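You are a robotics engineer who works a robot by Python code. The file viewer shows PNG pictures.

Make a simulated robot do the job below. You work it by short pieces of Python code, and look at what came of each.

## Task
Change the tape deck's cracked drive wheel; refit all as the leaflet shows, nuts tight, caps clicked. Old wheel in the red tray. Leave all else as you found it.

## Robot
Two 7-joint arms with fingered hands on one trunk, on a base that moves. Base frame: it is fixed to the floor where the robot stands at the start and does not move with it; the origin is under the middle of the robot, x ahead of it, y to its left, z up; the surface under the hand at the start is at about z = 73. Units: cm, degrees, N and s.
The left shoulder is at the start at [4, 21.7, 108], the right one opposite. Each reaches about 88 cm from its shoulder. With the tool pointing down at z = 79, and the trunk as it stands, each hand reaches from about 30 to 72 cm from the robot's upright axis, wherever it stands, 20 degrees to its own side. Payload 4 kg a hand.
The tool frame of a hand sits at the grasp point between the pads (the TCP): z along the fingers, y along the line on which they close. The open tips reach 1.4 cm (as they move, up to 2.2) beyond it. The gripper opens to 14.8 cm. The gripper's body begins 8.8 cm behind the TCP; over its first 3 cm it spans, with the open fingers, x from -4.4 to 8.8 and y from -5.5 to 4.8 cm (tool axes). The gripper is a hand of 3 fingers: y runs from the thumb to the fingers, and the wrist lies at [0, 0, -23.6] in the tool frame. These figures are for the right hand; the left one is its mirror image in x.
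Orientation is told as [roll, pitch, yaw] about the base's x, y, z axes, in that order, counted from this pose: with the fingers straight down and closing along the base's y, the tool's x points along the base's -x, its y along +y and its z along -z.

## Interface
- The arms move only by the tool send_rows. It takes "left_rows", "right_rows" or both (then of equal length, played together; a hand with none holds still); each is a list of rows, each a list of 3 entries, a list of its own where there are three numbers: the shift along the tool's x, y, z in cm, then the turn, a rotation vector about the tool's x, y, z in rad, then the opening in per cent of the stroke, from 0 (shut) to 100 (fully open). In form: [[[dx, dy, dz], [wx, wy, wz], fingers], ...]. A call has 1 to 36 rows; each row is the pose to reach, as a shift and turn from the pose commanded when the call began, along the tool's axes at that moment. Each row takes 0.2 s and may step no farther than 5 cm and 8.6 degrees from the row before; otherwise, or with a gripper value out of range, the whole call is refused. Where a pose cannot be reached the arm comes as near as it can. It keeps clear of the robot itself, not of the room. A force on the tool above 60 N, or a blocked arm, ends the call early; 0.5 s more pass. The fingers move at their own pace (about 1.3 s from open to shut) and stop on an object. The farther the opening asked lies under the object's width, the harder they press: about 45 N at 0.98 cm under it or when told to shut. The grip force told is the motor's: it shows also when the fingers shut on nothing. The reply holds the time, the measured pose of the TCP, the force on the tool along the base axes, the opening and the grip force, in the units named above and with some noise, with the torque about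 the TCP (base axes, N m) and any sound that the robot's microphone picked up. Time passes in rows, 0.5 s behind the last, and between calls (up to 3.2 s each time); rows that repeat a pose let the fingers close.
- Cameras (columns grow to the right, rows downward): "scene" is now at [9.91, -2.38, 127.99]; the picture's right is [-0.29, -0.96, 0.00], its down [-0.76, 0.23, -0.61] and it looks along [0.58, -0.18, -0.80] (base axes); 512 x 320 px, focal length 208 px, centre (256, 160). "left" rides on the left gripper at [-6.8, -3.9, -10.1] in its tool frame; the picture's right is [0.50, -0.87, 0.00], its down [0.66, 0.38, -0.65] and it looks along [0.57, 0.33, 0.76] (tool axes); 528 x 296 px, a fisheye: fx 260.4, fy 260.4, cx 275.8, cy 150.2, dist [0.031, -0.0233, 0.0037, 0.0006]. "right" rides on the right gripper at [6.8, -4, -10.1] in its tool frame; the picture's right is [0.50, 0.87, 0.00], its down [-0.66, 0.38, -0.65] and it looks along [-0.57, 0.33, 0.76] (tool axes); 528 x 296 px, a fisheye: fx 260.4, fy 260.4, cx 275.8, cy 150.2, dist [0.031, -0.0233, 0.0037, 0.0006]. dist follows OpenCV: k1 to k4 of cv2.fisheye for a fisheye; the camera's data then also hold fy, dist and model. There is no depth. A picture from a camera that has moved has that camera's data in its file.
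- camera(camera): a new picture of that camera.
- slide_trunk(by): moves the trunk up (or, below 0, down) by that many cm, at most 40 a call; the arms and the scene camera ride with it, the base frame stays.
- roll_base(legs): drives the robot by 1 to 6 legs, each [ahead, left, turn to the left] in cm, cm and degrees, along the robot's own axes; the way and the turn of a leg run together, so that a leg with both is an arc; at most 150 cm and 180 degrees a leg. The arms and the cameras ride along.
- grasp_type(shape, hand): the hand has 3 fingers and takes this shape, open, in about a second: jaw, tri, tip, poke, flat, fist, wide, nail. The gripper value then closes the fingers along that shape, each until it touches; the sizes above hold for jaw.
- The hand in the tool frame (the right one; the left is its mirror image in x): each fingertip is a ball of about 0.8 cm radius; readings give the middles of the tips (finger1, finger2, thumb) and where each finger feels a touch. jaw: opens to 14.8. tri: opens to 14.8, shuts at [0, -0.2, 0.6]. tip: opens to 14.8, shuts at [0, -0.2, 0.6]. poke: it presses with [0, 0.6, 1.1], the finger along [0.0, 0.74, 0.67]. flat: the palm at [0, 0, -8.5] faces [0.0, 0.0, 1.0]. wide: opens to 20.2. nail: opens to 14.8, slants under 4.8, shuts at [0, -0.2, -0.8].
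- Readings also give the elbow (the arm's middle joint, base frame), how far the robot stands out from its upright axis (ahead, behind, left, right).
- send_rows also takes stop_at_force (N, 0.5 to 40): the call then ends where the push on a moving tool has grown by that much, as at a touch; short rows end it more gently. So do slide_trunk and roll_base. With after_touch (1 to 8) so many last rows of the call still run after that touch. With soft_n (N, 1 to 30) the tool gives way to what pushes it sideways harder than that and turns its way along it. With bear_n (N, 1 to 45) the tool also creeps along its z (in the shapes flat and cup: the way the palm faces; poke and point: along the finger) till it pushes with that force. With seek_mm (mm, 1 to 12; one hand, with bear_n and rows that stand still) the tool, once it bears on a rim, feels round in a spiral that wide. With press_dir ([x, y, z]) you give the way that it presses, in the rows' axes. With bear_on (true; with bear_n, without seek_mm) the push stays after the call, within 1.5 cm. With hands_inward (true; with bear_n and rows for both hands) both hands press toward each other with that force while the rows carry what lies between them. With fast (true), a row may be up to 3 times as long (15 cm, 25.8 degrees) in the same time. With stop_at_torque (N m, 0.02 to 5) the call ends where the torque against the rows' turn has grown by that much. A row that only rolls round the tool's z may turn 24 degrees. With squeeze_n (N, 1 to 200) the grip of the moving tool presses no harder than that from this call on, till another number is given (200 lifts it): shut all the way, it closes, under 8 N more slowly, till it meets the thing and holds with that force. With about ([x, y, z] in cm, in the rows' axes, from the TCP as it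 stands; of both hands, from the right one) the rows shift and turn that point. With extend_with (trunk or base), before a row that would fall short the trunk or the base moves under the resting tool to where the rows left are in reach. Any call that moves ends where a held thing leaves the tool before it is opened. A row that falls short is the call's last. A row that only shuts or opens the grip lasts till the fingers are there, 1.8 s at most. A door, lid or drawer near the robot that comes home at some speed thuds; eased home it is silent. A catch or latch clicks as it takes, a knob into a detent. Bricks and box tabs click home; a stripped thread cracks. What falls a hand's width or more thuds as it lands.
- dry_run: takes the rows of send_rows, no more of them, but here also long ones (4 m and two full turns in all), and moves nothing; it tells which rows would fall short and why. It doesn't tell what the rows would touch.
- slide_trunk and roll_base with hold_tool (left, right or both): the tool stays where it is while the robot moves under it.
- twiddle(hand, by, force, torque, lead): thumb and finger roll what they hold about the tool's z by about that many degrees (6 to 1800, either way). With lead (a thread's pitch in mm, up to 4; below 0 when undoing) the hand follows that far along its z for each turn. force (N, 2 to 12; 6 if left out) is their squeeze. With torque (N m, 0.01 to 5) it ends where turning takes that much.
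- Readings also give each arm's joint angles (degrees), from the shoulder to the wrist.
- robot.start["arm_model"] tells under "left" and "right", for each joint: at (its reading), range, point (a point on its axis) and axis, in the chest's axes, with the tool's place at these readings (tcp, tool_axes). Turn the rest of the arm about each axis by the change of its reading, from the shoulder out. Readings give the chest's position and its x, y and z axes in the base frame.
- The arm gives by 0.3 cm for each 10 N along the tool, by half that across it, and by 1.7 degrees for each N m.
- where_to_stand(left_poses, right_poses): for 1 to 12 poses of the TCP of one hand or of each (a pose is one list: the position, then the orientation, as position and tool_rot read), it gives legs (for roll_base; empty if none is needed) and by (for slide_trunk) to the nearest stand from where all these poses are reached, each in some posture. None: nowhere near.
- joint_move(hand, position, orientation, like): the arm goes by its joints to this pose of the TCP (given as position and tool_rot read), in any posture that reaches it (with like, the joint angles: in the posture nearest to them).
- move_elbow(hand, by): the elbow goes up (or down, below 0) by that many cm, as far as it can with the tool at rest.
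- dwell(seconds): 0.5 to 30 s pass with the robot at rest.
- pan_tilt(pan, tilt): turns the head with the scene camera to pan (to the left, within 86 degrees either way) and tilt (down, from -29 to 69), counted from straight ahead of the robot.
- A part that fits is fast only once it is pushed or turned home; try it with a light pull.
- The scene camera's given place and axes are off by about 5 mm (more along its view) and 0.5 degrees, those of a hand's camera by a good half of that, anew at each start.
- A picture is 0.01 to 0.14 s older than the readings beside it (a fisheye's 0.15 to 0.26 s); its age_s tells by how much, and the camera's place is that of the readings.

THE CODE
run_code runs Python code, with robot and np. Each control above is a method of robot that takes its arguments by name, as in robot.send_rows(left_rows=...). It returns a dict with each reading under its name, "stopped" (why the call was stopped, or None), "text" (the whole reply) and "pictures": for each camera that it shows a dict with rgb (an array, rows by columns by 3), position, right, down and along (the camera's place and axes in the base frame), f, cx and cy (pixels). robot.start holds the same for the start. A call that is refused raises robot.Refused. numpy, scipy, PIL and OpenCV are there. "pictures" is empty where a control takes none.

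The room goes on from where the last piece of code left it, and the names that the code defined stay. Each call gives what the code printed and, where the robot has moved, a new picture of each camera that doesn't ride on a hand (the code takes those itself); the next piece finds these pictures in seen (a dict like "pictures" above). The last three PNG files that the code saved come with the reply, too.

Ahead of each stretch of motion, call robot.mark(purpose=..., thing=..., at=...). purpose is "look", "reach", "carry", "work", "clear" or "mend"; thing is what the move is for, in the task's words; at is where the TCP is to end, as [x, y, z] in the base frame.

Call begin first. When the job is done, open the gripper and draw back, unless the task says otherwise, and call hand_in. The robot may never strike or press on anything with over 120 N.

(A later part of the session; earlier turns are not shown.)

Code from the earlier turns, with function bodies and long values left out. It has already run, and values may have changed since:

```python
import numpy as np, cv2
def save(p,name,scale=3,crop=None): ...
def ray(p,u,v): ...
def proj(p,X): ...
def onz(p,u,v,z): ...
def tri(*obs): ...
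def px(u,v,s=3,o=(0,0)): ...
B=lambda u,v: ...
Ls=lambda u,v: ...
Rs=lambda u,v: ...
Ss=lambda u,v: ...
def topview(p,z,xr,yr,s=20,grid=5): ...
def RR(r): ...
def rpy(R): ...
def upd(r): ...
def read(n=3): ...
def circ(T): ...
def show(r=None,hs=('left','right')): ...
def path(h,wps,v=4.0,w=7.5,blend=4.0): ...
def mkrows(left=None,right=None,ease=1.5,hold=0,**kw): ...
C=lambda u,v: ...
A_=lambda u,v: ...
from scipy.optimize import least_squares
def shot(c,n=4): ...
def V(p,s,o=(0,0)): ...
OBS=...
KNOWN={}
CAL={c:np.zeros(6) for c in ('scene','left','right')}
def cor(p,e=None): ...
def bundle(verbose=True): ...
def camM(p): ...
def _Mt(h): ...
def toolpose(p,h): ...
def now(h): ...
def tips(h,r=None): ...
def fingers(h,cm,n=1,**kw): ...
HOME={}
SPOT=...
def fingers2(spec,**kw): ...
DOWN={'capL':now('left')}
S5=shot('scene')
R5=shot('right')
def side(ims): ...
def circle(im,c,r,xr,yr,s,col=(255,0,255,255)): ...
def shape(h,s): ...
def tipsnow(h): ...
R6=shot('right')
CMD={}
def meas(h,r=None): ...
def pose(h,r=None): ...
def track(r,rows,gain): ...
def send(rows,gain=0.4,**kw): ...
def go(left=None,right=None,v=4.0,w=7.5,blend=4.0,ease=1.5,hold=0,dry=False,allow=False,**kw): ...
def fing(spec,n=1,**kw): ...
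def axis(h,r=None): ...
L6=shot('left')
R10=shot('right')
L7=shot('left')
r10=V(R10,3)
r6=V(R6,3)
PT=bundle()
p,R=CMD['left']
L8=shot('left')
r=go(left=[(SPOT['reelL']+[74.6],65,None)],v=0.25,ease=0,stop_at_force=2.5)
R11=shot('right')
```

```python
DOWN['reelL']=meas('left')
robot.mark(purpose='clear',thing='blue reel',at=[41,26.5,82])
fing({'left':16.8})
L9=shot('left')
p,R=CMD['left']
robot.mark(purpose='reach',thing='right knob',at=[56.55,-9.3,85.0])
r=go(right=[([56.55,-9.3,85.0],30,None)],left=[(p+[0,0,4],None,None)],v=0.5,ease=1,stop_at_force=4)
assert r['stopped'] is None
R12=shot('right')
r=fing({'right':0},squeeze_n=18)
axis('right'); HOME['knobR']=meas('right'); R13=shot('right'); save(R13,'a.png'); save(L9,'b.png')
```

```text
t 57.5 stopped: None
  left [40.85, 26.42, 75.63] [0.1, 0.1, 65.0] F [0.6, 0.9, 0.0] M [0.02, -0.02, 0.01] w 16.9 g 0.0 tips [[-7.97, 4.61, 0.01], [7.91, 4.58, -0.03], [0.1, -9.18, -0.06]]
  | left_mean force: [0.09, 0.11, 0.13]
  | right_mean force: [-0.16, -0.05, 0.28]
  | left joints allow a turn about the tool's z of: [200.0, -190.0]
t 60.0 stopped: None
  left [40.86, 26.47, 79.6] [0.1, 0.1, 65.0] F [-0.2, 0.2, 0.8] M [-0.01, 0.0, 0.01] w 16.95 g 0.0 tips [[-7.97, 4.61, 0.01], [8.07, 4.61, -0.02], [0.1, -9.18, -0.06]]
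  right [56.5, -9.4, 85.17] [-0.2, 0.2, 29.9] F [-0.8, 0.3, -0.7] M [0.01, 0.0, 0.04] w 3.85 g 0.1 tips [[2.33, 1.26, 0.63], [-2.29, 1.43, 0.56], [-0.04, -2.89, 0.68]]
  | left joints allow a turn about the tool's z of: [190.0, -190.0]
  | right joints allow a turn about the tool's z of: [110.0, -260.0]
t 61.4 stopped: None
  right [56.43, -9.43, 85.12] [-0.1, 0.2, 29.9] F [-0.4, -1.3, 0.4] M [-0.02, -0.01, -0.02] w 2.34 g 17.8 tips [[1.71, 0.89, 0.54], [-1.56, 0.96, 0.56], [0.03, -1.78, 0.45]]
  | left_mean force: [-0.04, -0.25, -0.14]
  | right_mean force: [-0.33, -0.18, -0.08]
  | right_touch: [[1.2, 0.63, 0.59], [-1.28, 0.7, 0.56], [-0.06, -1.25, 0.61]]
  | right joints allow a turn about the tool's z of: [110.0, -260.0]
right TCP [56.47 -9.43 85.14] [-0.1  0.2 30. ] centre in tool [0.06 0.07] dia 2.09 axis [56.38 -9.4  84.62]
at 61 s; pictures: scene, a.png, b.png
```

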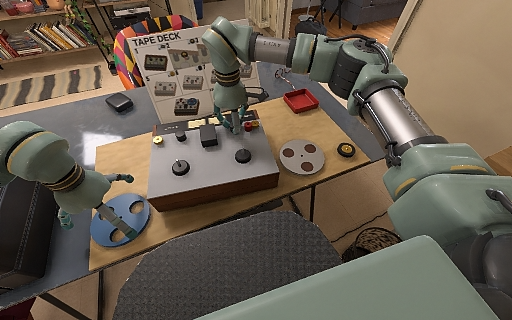

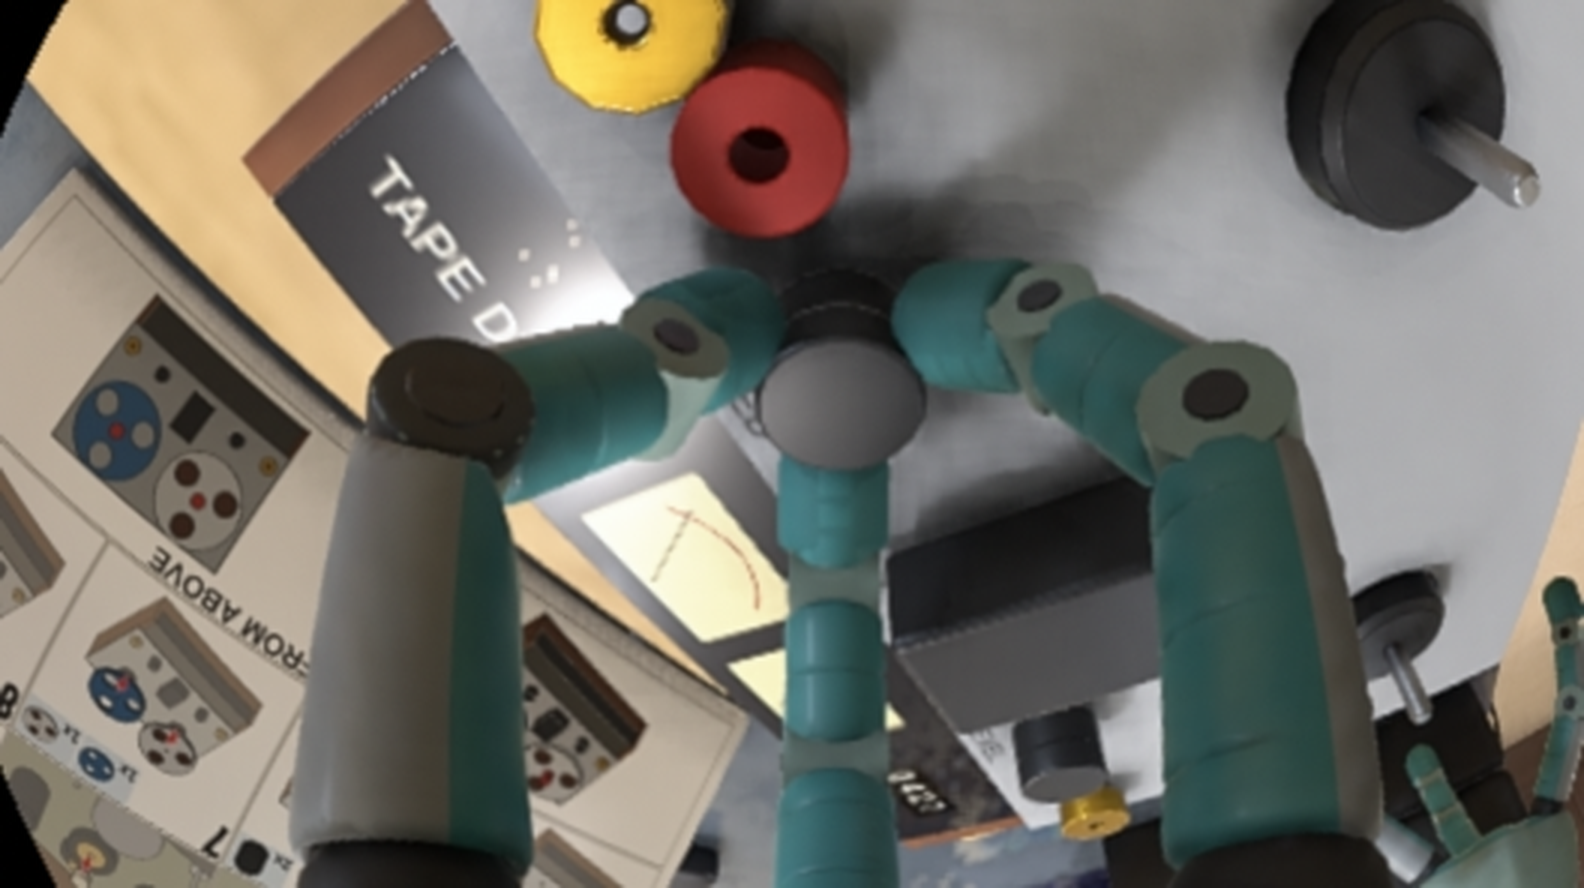

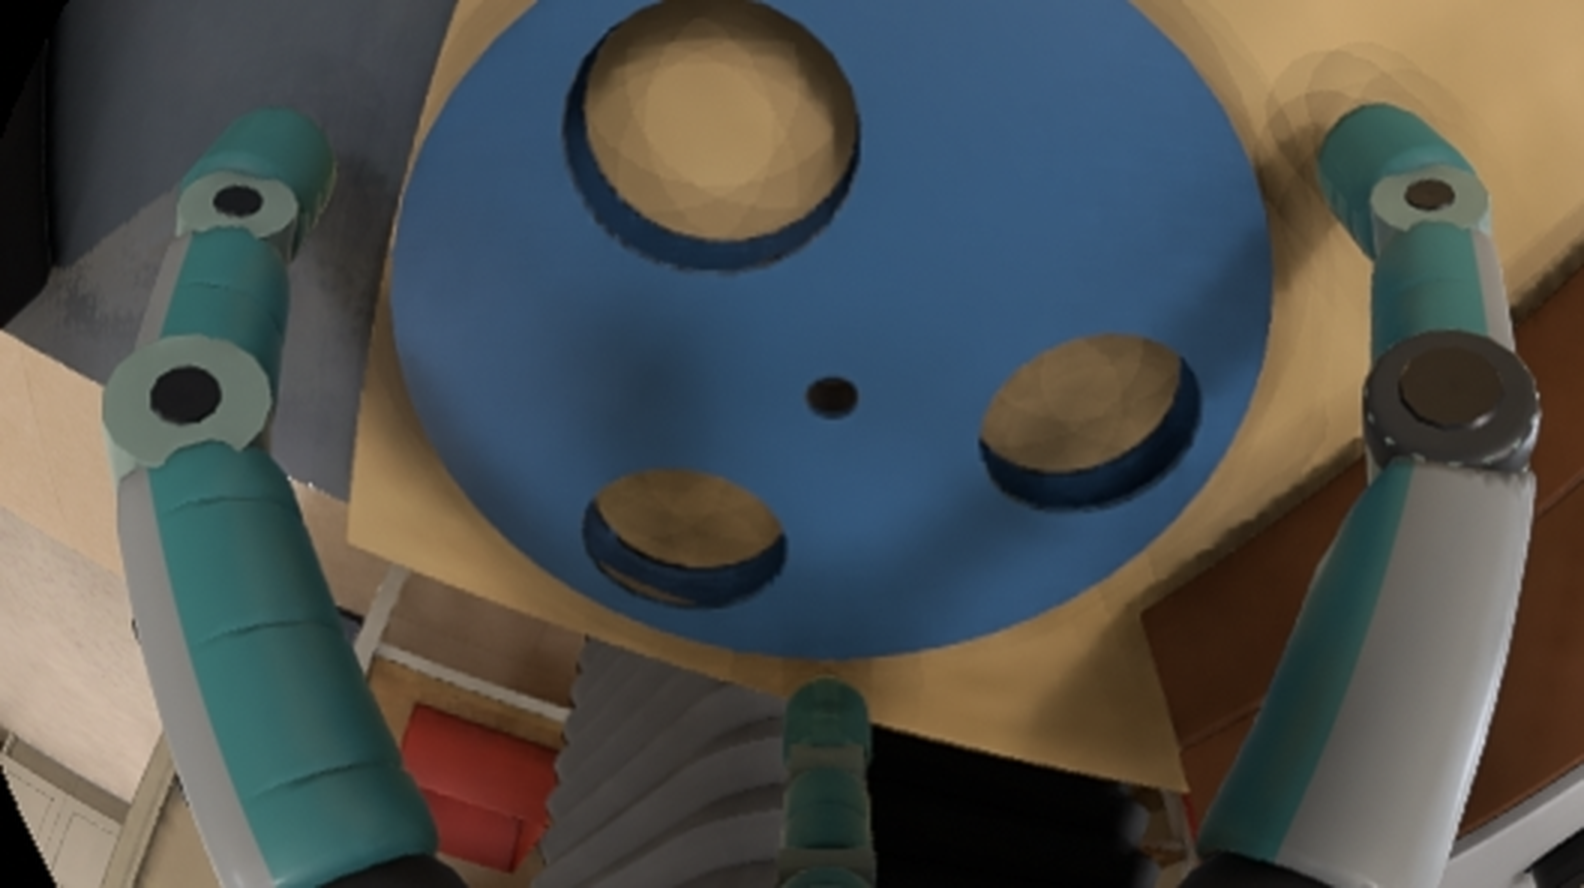

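```python
p,R=CMD['right']
robot.mark(purpose='work',thing='right knob',at=(p+[0,0,3.5]).round(1).tolist())
r=go(right=[(p+[0,0,1.0],None,None)],v=0.3,ease=0,stop_at_force=25)
save(shot('right'),'a.png')
```

```text
t 62.8 stopped: None
  right [56.54, -9.45, 86.1] [-0.1, 0.2, 29.9] F [1.3, 0.6, -0.1] M [-0.01, 0.0, -0.03] w 2.37 g 17.9 tips [[1.71, 0.89, 0.54], [-1.56, 0.96, 0.56], [0.03, -1.78, 0.45]]
  | right_touch: [[1.19, 0.73, 0.56], [-1.26, 0.68, 0.58], [-0.01, -1.26, 0.61]]
  | right joints allow a turn about the tool's z of: [110.0, -260.0]
  | heard: pop
at 63 s; pictures: scene, a.png
```

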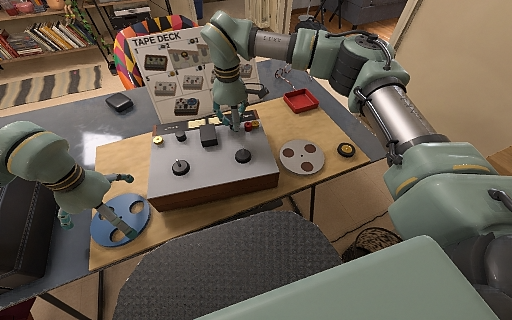

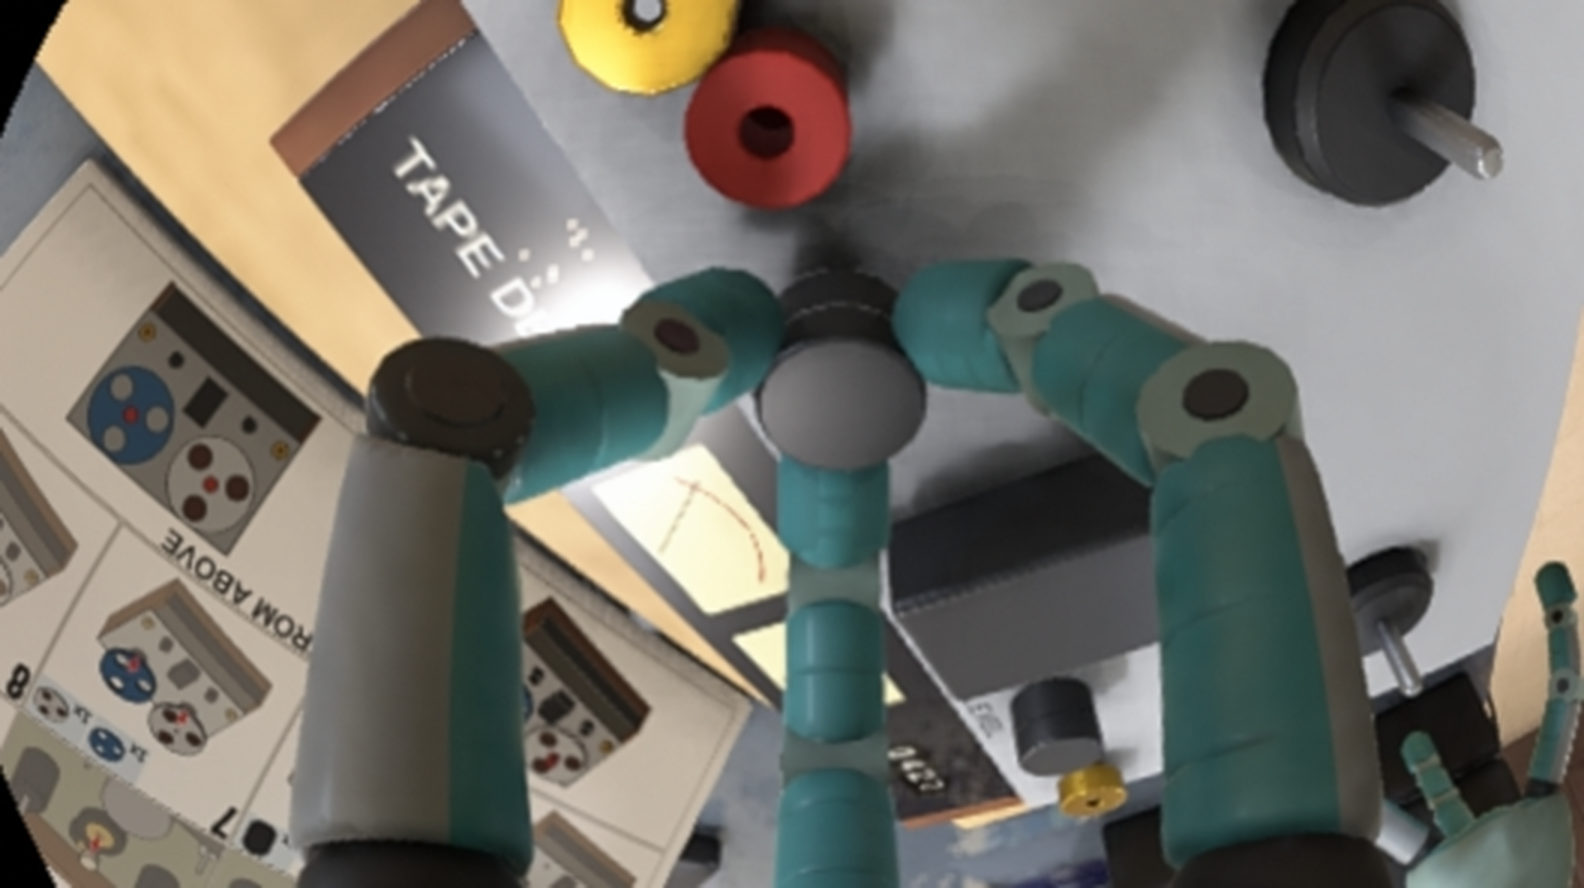

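```python
SPOT['knobR']=[60,-35]
robot.mark(purpose='reach',thing='left knob',at=[57.55,6.62,88.8])
shape('left','tip')
p,R=CMD['right']
robot.mark(purpose='carry',thing='right knob',at=SPOT['knobR']+[76.1])
r=go(right=[(p+[0,0,4.2],None,None,1.5),([59,-27,90.5],30,None),(SPOT['knobR']+[86],30,None),(SPOT['knobR']+[77.1],30,None)],left=[([42,26,90],65,10),([56,10,91],65,4.5),([57.55,6.62,88.8],65,3.9)],v=3,blend=2.5,ease=2,squeeze_n=7)
r=go(right=[(SPOT['knobR']+[74.8],30,None)],v=0.25,ease=0,stop_at_force=2.5)
axis('right'); save(shot('right'),'a.png'); L11=shot('left'); save(L11,'b.png')
```

```text
t 63.7 stopped: None
  left [40.85, 26.47, 79.59] [0.1, 0.1, 65.0] F [-0.6, 0.0, -0.2] M [0.0, -0.01, 0.0] w 14.69 g 0.2 tips [[-7.13, 4.12, 0.48], [7.14, 4.1, 0.52], [-0.01, -8.22, 0.61]]
  | right_touch: [[1.26, 0.7, 0.58], [-1.24, 0.68, 0.61], [0.02, -1.35, 0.63]]
t 68.8 stopped: None
  left [57.47, 6.68, 88.82] [-0.2, 0.0, 65.0] F [0.3, 0.0, 0.2] M [-0.01, 0.0, 0.0] w 3.81 g 0.1 tips [[-2.4, 1.21, 0.59], [2.42, 1.47, 0.67], [0.06, -2.82, 0.58]]
  right [60.12, -34.9, 76.99] [0.1, -0.1, 30.0] F [0.0, -0.1, -0.4] M [0.0, 0.02, 0.0] w 2.4 g 7.6 tips [[1.63, 1.04, 0.58], [-1.63, 0.97, 0.58], [0.02, -1.93, 0.51]]
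  | right_touch: [[1.23, 0.76, 0.63], [-1.27, 0.78, 0.6], [0.11, -1.27, 0.58]]
  | left joints allow a turn about the tool's z of: [170.0, -190.0]
  | right joints allow a turn about the tool's z of: [140.0, -230.0]
t 70.6 stopped: stopped in row 6 (right hand): the force on the tool changed by as much as was asked; the commanded pose now lies on the row's line, as far along as the tool got
  right [59.93, -34.92, 76.2] [0.1, -0.1, 30.0] F [0.7, -0.8, 1.2] M [0.0, -0.01, 0.03] w 2.4 g 7.0 tips [[1.63, 1.04, 0.58], [-1.7, 0.88, 0.62], [0.02, -1.93, 0.51]]
  | right_touch: [[1.18, 0.63, 0.55], [-1.1, 0.74, 0.62], [0.0, -1.35, 0.59]]
  | right joints allow a turn about the tool's z of: [130.0, -230.0]
  | stopped in row 6 (right hand): the force on the tool changed by as much as was asked; the commanded pose now lies on the row's line, as far along as the tool got
right TCP [ 59.96 -34.94  76.17] [ 0.  -0.2 30. ] centre in tool [ 0.01 -0.  ] dia 2.25 axis [ 59.95 -34.95  75.6 ]
at 71 s; pictures: scene, a.png, b.png
```

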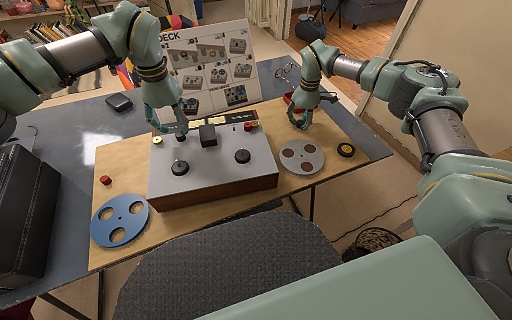

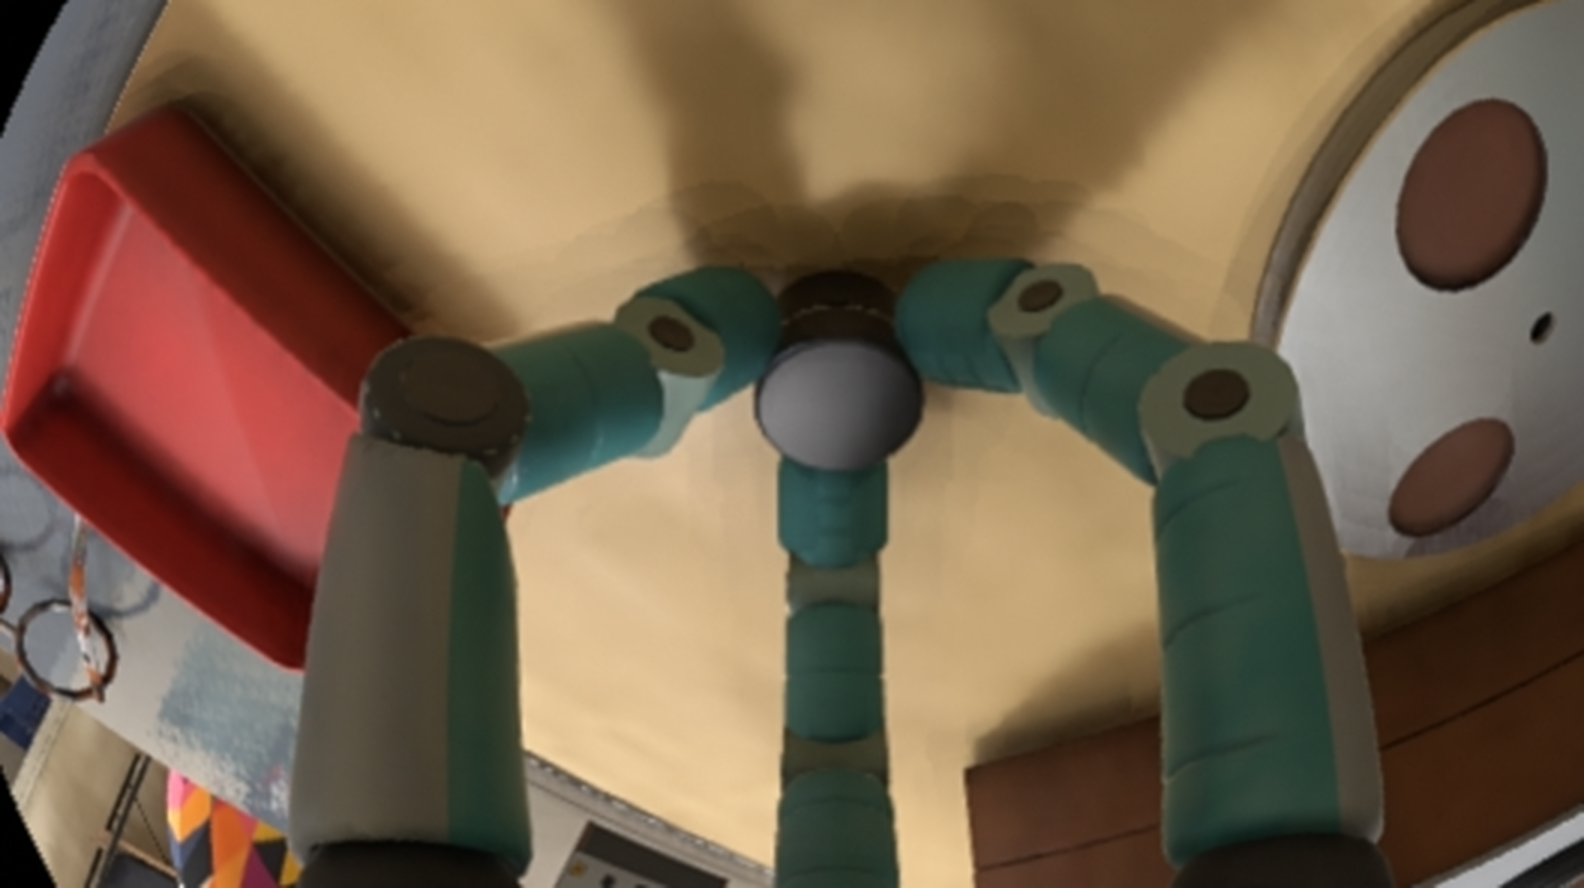

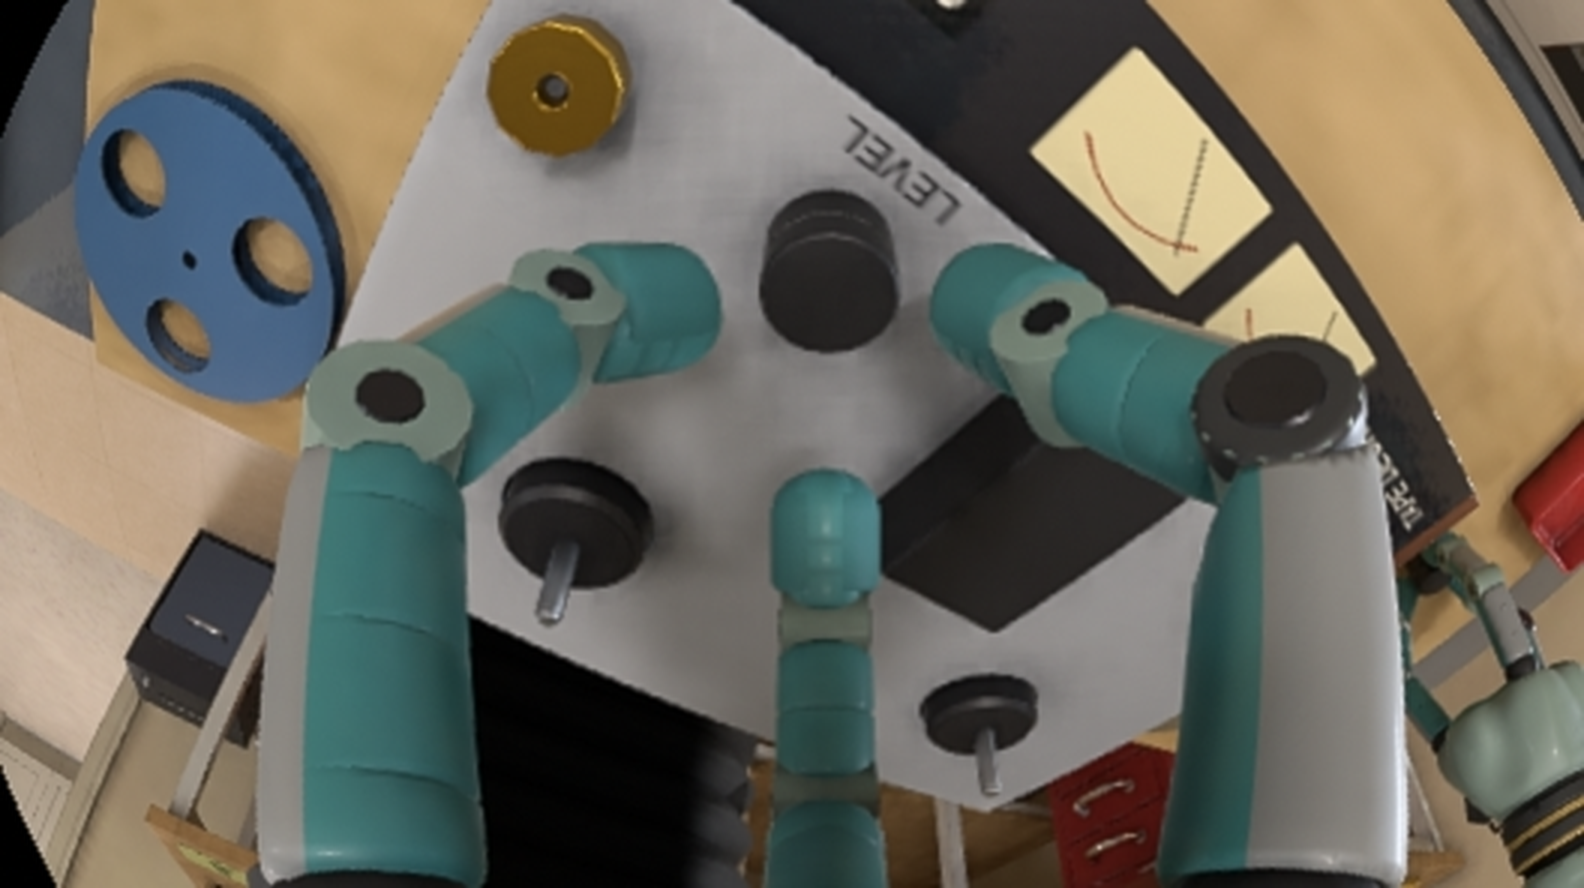

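```python
DOWN['knobR']=meas('right')
k=onz(cor(L11),*px(829,294),85.15); n=onz(cor(L11),*px(553,90),84.45); print(k,n)
robot.mark(purpose='clear',thing='right knob',at=[60,-35,80])
fing({'right':3.9})
p,R=CMD['right']
robot.mark(purpose='reach',thing='left knob',at=[57.5,6.63,85.1])
kk=(k+PT['knobL'])/2
r=go(left=[([kk[0],kk[1],85.1],65,None)],right=[(p+[0,0,3.7],None,None)],v=0.5,ease=1,stop_at_force=4)
assert r['stopped'] is None
r=fing({'left':0},squeeze_n=18)
axis('left'); HOME['knobL']=meas('left'); L13=shot('left'); save(L13,'a.png')
p,R=CMD['left']
robot.mark(purpose='work',thing='left knob',at=(p+[0,0,1]).round(1).tolist())
r=go(left=[(p+[0,0,1.0],None,None)],v=0.3,ease=0,stop_at_force=25)
R14=shot('right'); save(R14,'b.png')
```

```text
[57.64400457  6.58875751 85.15      ] [58.09492298 13.11785534 84.45      ]
t 71.8 stopped: None
  right [59.94, -34.91, 76.15] [0.1, -0.1, 30.0] F [0.6, 0.2, 1.0] M [-0.02, 0.02, -0.01] w 3.79 g 0.0 tips [[2.24, 1.26, 0.6], [-2.45, 1.39, 0.61], [-0.01, -2.67, 0.61]]
  | left_mean force: [0.2, 0.19, -0.13]
  | right_mean force: [0.4, 0.07, 0.63]
  | right joints allow a turn about the tool's z of: [130.0, -230.0]
t 74.1 stopped: None
  left [57.45, 6.58, 85.03] [-0.2, -0.1, 65.0] F [-0.3, -0.5, 0.4] M [0.03, 0.03, 0.0] w 3.8 g 0.1 tips [[-2.4, 1.21, 0.59], [2.42, 1.47, 0.67], [0.06, -2.82, 0.58]]
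  right [60.17, -34.93, 79.89] [0.1, -0.1, 30.0] F [1.2, -0.7, -0.3] M [-0.01, 0.01, -0.02] w 3.83 g 0.1 tips [[2.24, 1.26, 0.6], [-2.45, 1.39, 0.61], [-0.01, -2.67, 0.61]]
  | left joints allow a turn about the tool's z of: [170.0, -190.0]
  | right joints allow a turn about the tool's z of: [140.0, -230.0]
t 75.3 stopped: None
  left [57.62, 6.64, 85.13] [-0.2, -0.1, 65.0] F [0.4, -0.5, -0.6] M [0.0, -0.03, -0.05] w 2.13 g 18.3 tips [[-1.54, 0.91, 0.6], [1.66, 0.88, 0.6], [0.0, -1.86, 0.6]]
  | left_mean force: [0.48, -0.42, -0.03]
  | left_touch: [[-1.17, 0.7, 0.58], [1.2, 0.66, 0.57], [0.02, -1.38, 0.65]]
  | right_mean force: [-0.04, -0.18, 0.02]
  | left joints allow a turn about the tool's z of: [170.0, -190.0]
left TCP [57.64  6.61 85.08] [-0.2 -0.1 65. ] centre in tool [ 0.05 -0.02] dia 2.08 axis [57.64  6.56 84.48]
t 76.6 stopped: None
  left [57.51, 6.72, 86.06] [-0.2, -0.1, 65.0] F [1.0, -0.6, 0.3] M [0.0, -0.02, 0.01] w 2.15 g 17.0 tips [[-1.54, 0.91, 0.6], [1.69, 0.77, 0.55], [0.0, -1.86, 0.6]]
  | left_touch: [[-1.2, 0.69, 0.58], [1.2, 0.68, 0.5], [-0.02, -1.4, 0.59]]
  | left joints allow a turn about the tool's z of: [170.0, -190.0]
  | heard: pop
at 77 s; pictures: scene, a.png, b.png
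```

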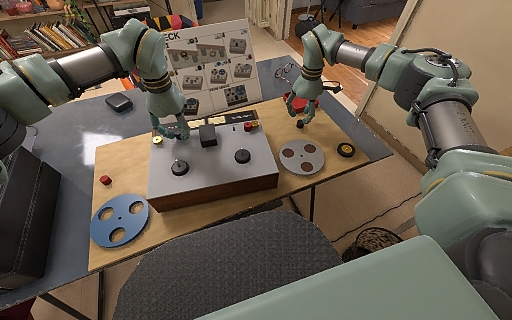

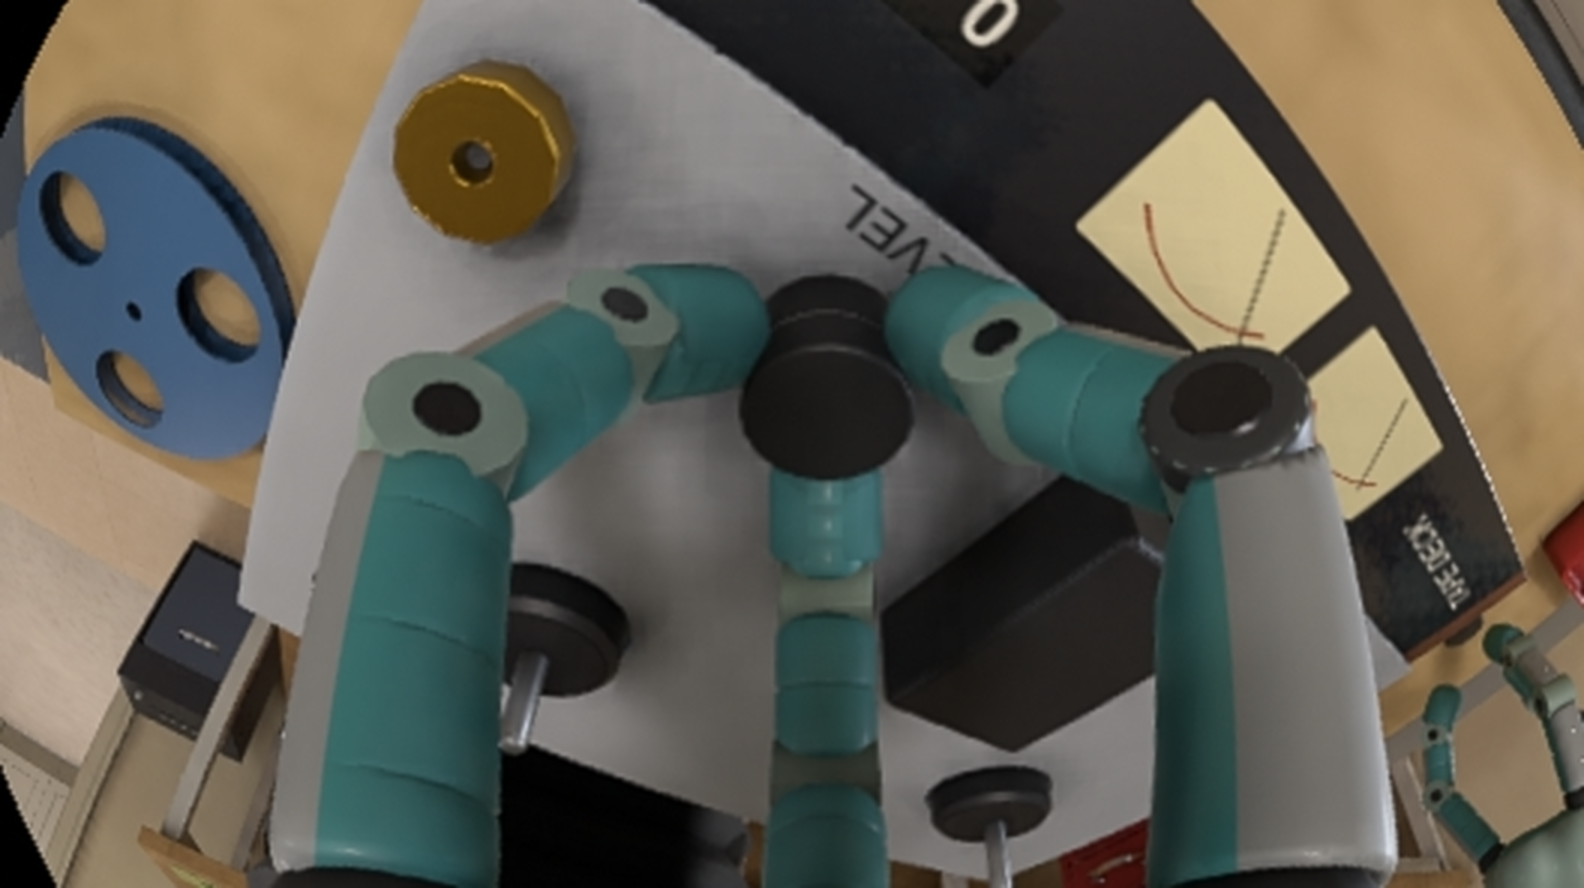

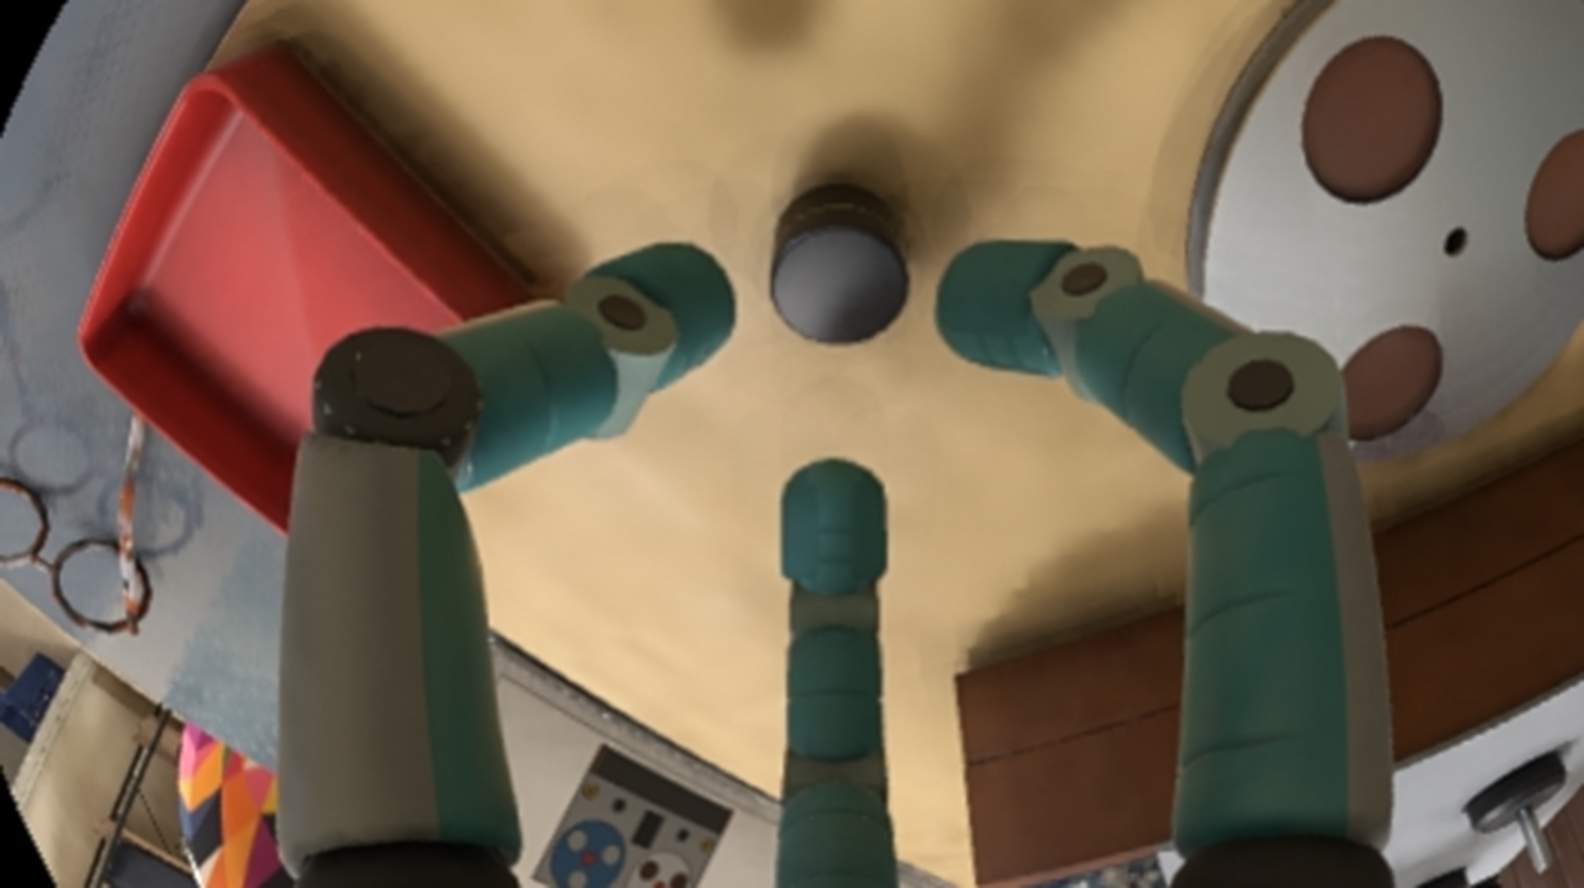

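```python
SPOT.update(knobL=[63,25.5],nutL=[55.5,23.3],capR=[62,33.3])
fc=[onz(cor(R13),*px(759,155),85.18),onz(cor(R11),*px(772,80),85.18)]; print(fc)
p,R=CMD['left']
robot.mark(purpose='carry',thing='left knob',at=SPOT['knobL']+[76.1])
r=go(left=[(p+[0,0,4.2],None,None,1.5),([61,20,90.5],65,None),(SPOT['knobL']+[86],65,None),(SPOT['knobL']+[77.0],65,None)],right=[([59,-32,90.5],42,None),([55.6,-13.3,90.5],73,3.5),([55.6,-13.3,88.6],73,3.5)],v=3,blend=3,ease=2,squeeze_n=7)
r=go(left=[(SPOT['knobL']+[74.8],65,None)],v=0.25,ease=0,stop_at_force=2.5)
axis('left'); save(shot('left'),'a.png'); R15=shot('right'); save(R15,'b.png')
```

```text
[array([ 55.63729405, -13.37900814,  85.18      ]), array([ 55.60457241, -13.48868468,  85.18      ])]
t 80.8 stopped: None
  left [63.06, 25.61, 77.04] [-0.2, 0.0, 65.0] F [-0.4, 0.4, 0.1] M [0.02, 0.02, -0.01] w 2.18 g 7.2 tips [[-1.68, 0.9, 0.62], [1.55, 0.9, 0.59], [0.0, -1.86, 0.6]]
  right [55.53, -13.35, 88.61] [-0.1, 0.0, 72.9] F [-0.3, -0.3, 1.0] M [-0.01, 0.02, -0.01] w 3.48 g 0.1 tips [[2.2, 1.19, 0.61], [-2.1, 1.29, 0.62], [0.03, -2.5, 0.63]]
  | left_touch: [[-1.2, 0.58, 0.62], [1.18, 0.76, 0.61], [-0.03, -1.38, 0.54]]
  | left joints allow a turn about the tool's z of: [150.0, -210.0]
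  | right joints allow a turn about the tool's z of: [160.0, -210.0]
t 82.5 stopped: stopped in row 6 (left hand): the force on the tool changed by as much as was asked; the commanded pose now lies on the row's line, as far along as the tool got
  left [63.13, 25.46, 76.28] [-0.1, 0.1, 65.0] F [0.3, 0.4, 0.9] M [0.03, 0.01, -0.06] w 2.22 g 7.2 tips [[-1.68, 0.9, 0.62], [1.55, 0.9, 0.59], [0.0, -1.86, 0.6]]
  | left_touch: [[-1.14, 0.63, 0.61], [1.15, 0.75, 0.59], [-0.08, -1.4, 0.6]]
  | left joints allow a turn about the tool's z of: [150.0, -210.0]
  | stopped in row 6 (left hand): the force on the tool changed by as much as was asked; the commanded pose now lies on the row's line, as far along as the tool got
left TCP [63.13 25.49 76.23] [-0.1  0.1 65. ] centre in tool [-0.06 -0.01] dia 2.11 axis [63.16 25.54 75.62]
at 83 s; pictures: scene, a.png, b.png
```

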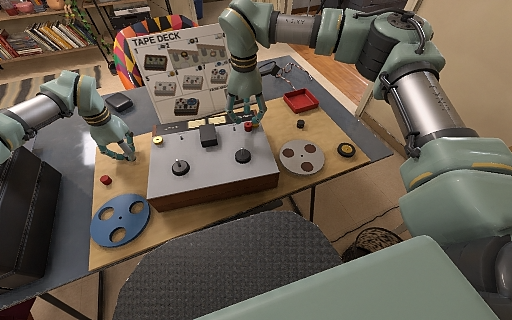

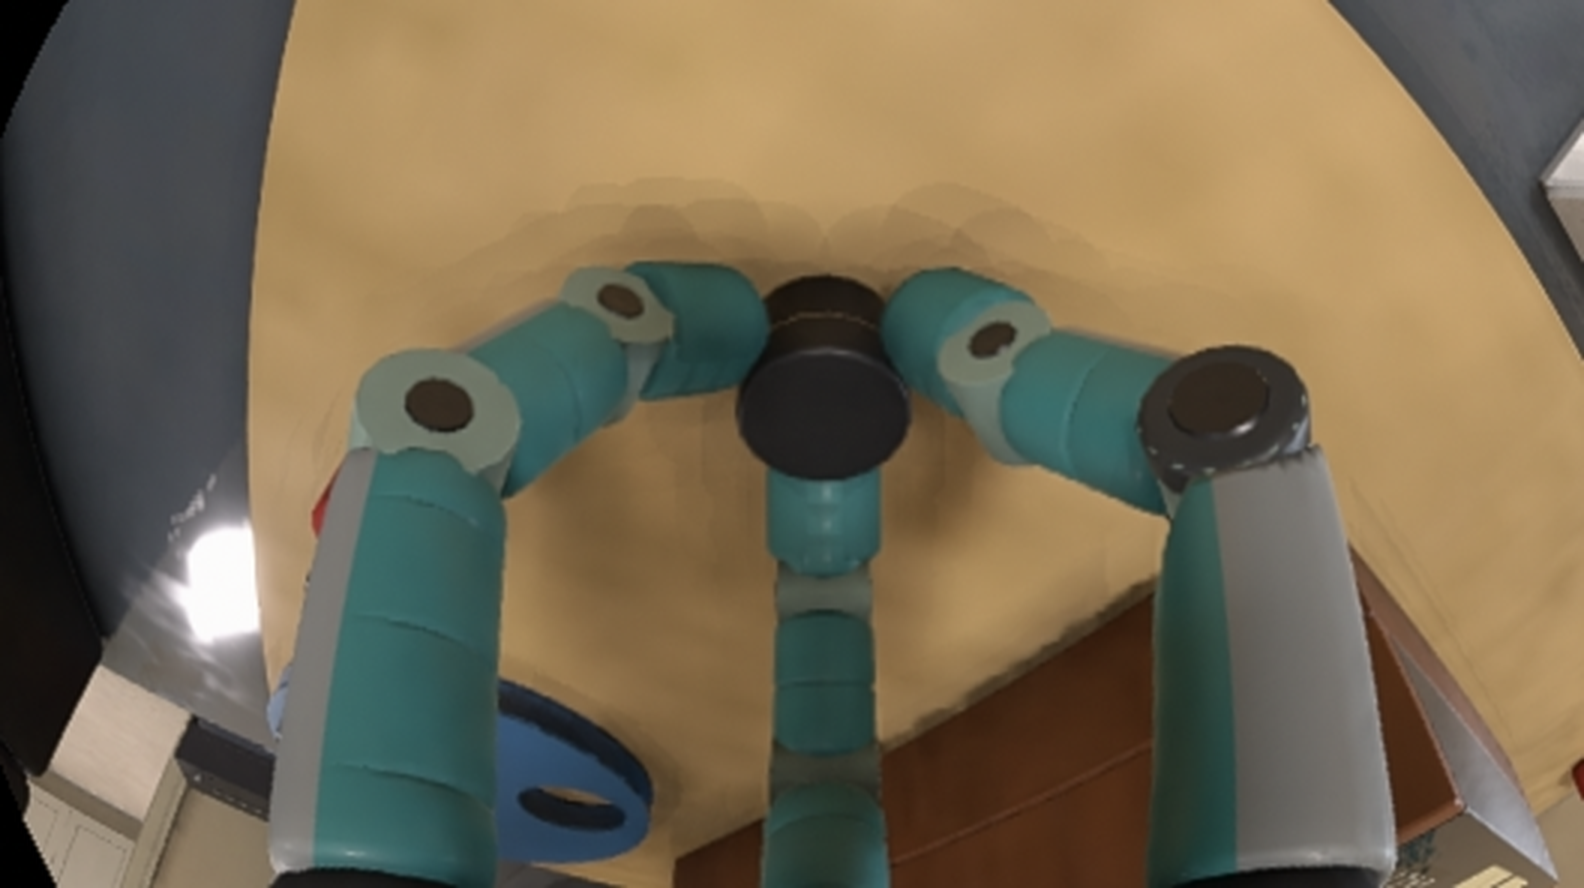

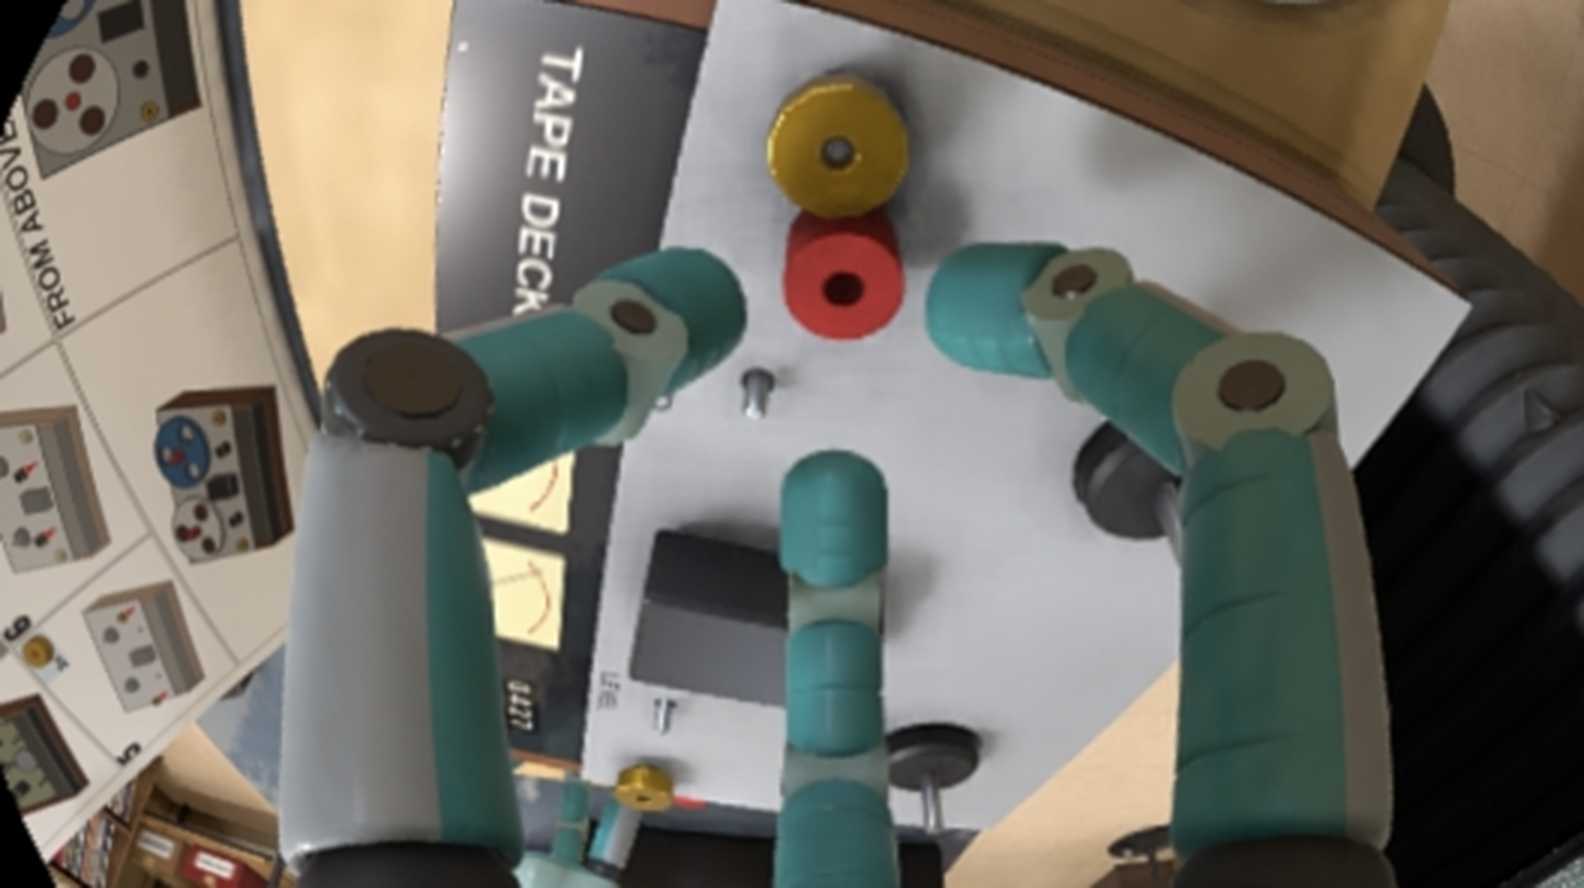

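```python
from scipy.sparse import lil_matrix
def bundle(verbose=None):
    names=list(OBS); cs=list(CAL); pics=[]
    for n in names:
        for p,u,v in OBS[n]:
            if not any(p is q for q in pics): pics.append(p)
    idx=lambda p:[i for i,q in enumerate(pics) if q is p][0]
    X0=np.array([tri(*OBS[n])[0] if len(OBS[n])>1 else KNOWN[n][0] for n in names])
    sg=np.r_[.5,.5,.9,.5,.5,.5,.25,.25,.4,.3,.3,.3,.25,.25,.4,.3,.3,.3]; sp=np.array([.06,.06,.06,.1,.1,.1]); m=18+6*len(pics)
    per={i:[] for i in range(len(pics))}
    for j,n in enumerate(names):
        for p,u,v in OBS[n]: per[idx(p)].append((j,u,v))
    per={i:np.array(v) for i,v in per.items()}
    kn=[(j,KNOWN[n]) for j,n in enumerate(names) if n in KNOWN]
    def res(x):
        X=x[m:].reshape(-1,3); D=x[18:m].reshape(-1,6); out=[x[:18]/sg,(D/sp).ravel()]
        for i,p in enumerate(pics):
            c=cs.index(p['cam']); q=cor(p,x[6*c:6*c+6]+D[i]); a=per[i]
            out.append(((proj(q,X[a[:,0].astype(int)])-a[:,1:])/0.5).ravel())
        for j,k in kn: out.append((X[j]-k[0])/np.array(k[1]))
        return np.concatenate(out)
    s=least_squares(res,np.r_[np.concatenate([CAL[c] for c in cs]),np.zeros(m-18),X0.ravel()],loss='soft_l1',f_scale=1.5,max_nfev=40)
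    for i,c in enumerate(cs): CAL[c]=s.x[6*i:6*i+6]
    PT={n:X for n,X in zip(names,s.x[m:].reshape(-1,3))}; D=s.x[18:m].reshape(-1,6)
    for c in cs: print(c,CAL[c].round(2))
    for n in (verbose or []): print(n,PT[n].round(2),[round(float(np.linalg.norm(proj(cor(p,CAL[p['cam']]+D[idx(p)]),PT[n])[0]-[u,v])),1) for p,u,v in OBS[n]])
    return PT
r11,r13,r15,l11,l13=V(R11,3),V(R13,3),V(R15,3),V(L11,3),V(L13,3)
OBS['knobR']+= [r11(836,285),r13(842,402)]; OBS['knobL']+=[l11(829,294),l13(827,413),r11(1041,668)]
OBS['fallen']+=[r11(772,80),r13(759,155),r15(844,288)]
OBS['nutR']+=[r15(838,152),r13(626,20)]; OBS['nutL']+=[l11(553,90),l13(471,163),r11(1078,737)]
OBS['spinR']+=[r11(1385,98),r13(1525,190),l11(990,792)]; OBS['spinL']+=[l11(548,617),l13(511,745),r13(1423,719)]
OBS['pNR']+=[r15(1471,302),l11(986,808)]; OBS['pFR']+=[l13(1409,662)]; OBS['pNL']+=[l13(238,603)]
OBS['pFL']=[OBS['pFL'][0],r15(581,780),r11(1016,745)]
OBS['hNR']+=[l11(994,632),l13(1015,751),r11(1160,452)]; OBS['hNL']+=[r11(1176,533)]; OBS['hFL']+=[r11(945,609),r15(630,681)]; OBS['hFR']+=[r15(644,599)]
KNOWN['knobR']=(np.array([56.42,-9.39,85.2]),[0.06,0.06,5]); KNOWN['knobL']=(np.array([57.6,6.59,85.2]),[0.06,0.06,5])
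KNOWN['capR']=(np.array([45.36,-9.18,87.6]),[0.06,0.06,5])
PT=bundle(list(OBS))
```

```text
scene [ 0.07 -0.42 -1.17 -0.15 -0.13  0.42]
left [ 0.05  0.    0.34 -0.17 -0.11 -0.03]
right [-0.32  0.07  0.27 -0.41  0.45  0.02]
capL [46.39  7.83 87.65] [0.7, 0.2, 0.2, 0.1]
capR [45.32 -9.14 87.64] [0.1, 1.3, 0.2, 0.3, 0.3]
nutL [58.01 13.2  84.47] [0.1, 0.2, 0.7, 0.2, 0.3, 0.1, 0.4]
nutR [ 56.12 -15.99  84.44] [0.1, 0.2, 0.2, 0.2, 0.1, 0.2, 0.2, 0.2]
knobL [57.56  6.53 85.18] [0.3, 0.2, 0.5, 0.5, 0.2, 2.2]
knobR [56.53 -9.39 85.22] [0.2, 0.2, 0.1, 1.0, 0.3, 0.3, 0.6]
pNL [39.74 16.71 83.18] [0.1, 0.2, 0.0, 0.2, 0.1]
pNR [ 37.58 -17.11  83.01] [0.3, 0.3, 0.3, 0.6, 0.1, 0.3]
pFL [61.15 15.27 83.01] [0.0, 0.3, 0.3]
pFR [ 58.98 -18.37  82.91] [0.3, 0.8, 0.4, 0.6]
hNL [52.03  1.02 85.81] [0.5, 0.5, 0.2, 0.3, 0.3, 0.1]
hNR [51.78 -3.19 85.89] [0.5, 0.8, 0.9, 0.4, 1.0, 0.2, 1.2, 9.6]
hFL [58.73  0.68 85.76] [0.5, 0.6, 0.8, 0.5, 0.3]
hFR [58.49 -3.63 85.72] [0.2, 0.8, 0.7, 0.5]
hNLb [52.04  1.14 83.24] [0.7, 1.1, 0.5]
holeB1 [48.96 11.57 85.48] [0.2, 0.5]
holeB2 [48.4   3.79 85.4 ] [0.5, 0.3, 0.2, 0.3]
holeB3 [41.94  8.12 85.47] [0.2, 0.2, 0.2]
holeW1 [47.81 -5.48 85.51] [0.2, 0.3, 2.1, 1.0]
holeW2 [ 47.32 -13.16  85.42] [0.2, 0.1, 0.0]
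holeW3 [40.81 -8.89 85.46] [0.2, 0.0, 0.3, 0.3]
matNL [30.27 33.68 73.94] [0.7, 0.6, 0.2]
matFL [71.88 37.23 74.25] [0.2, 0.1]
wheel [ 43.5  -43.79  76.5 ] [0.4, 0.2]
deckNRb [ 37.55 -17.01  75.07] [0.1, 0.0]
fallen [ 55.45 -13.58  85.26] [0.1, 0.2, 0.6, 0.2, 0.3, 0.3, 0.5]
spinR [45.37 -9.16 86.81] [0.9, 0.3, 0.5, 0.5, 0.2, 0.3, 1.1]
spinL [46.46  7.82 86.97] [0.2, 0.1, 0.2, 0.4, 0.3, 0.3]
at 83 s; pictures: none, as the robot has not moved
```

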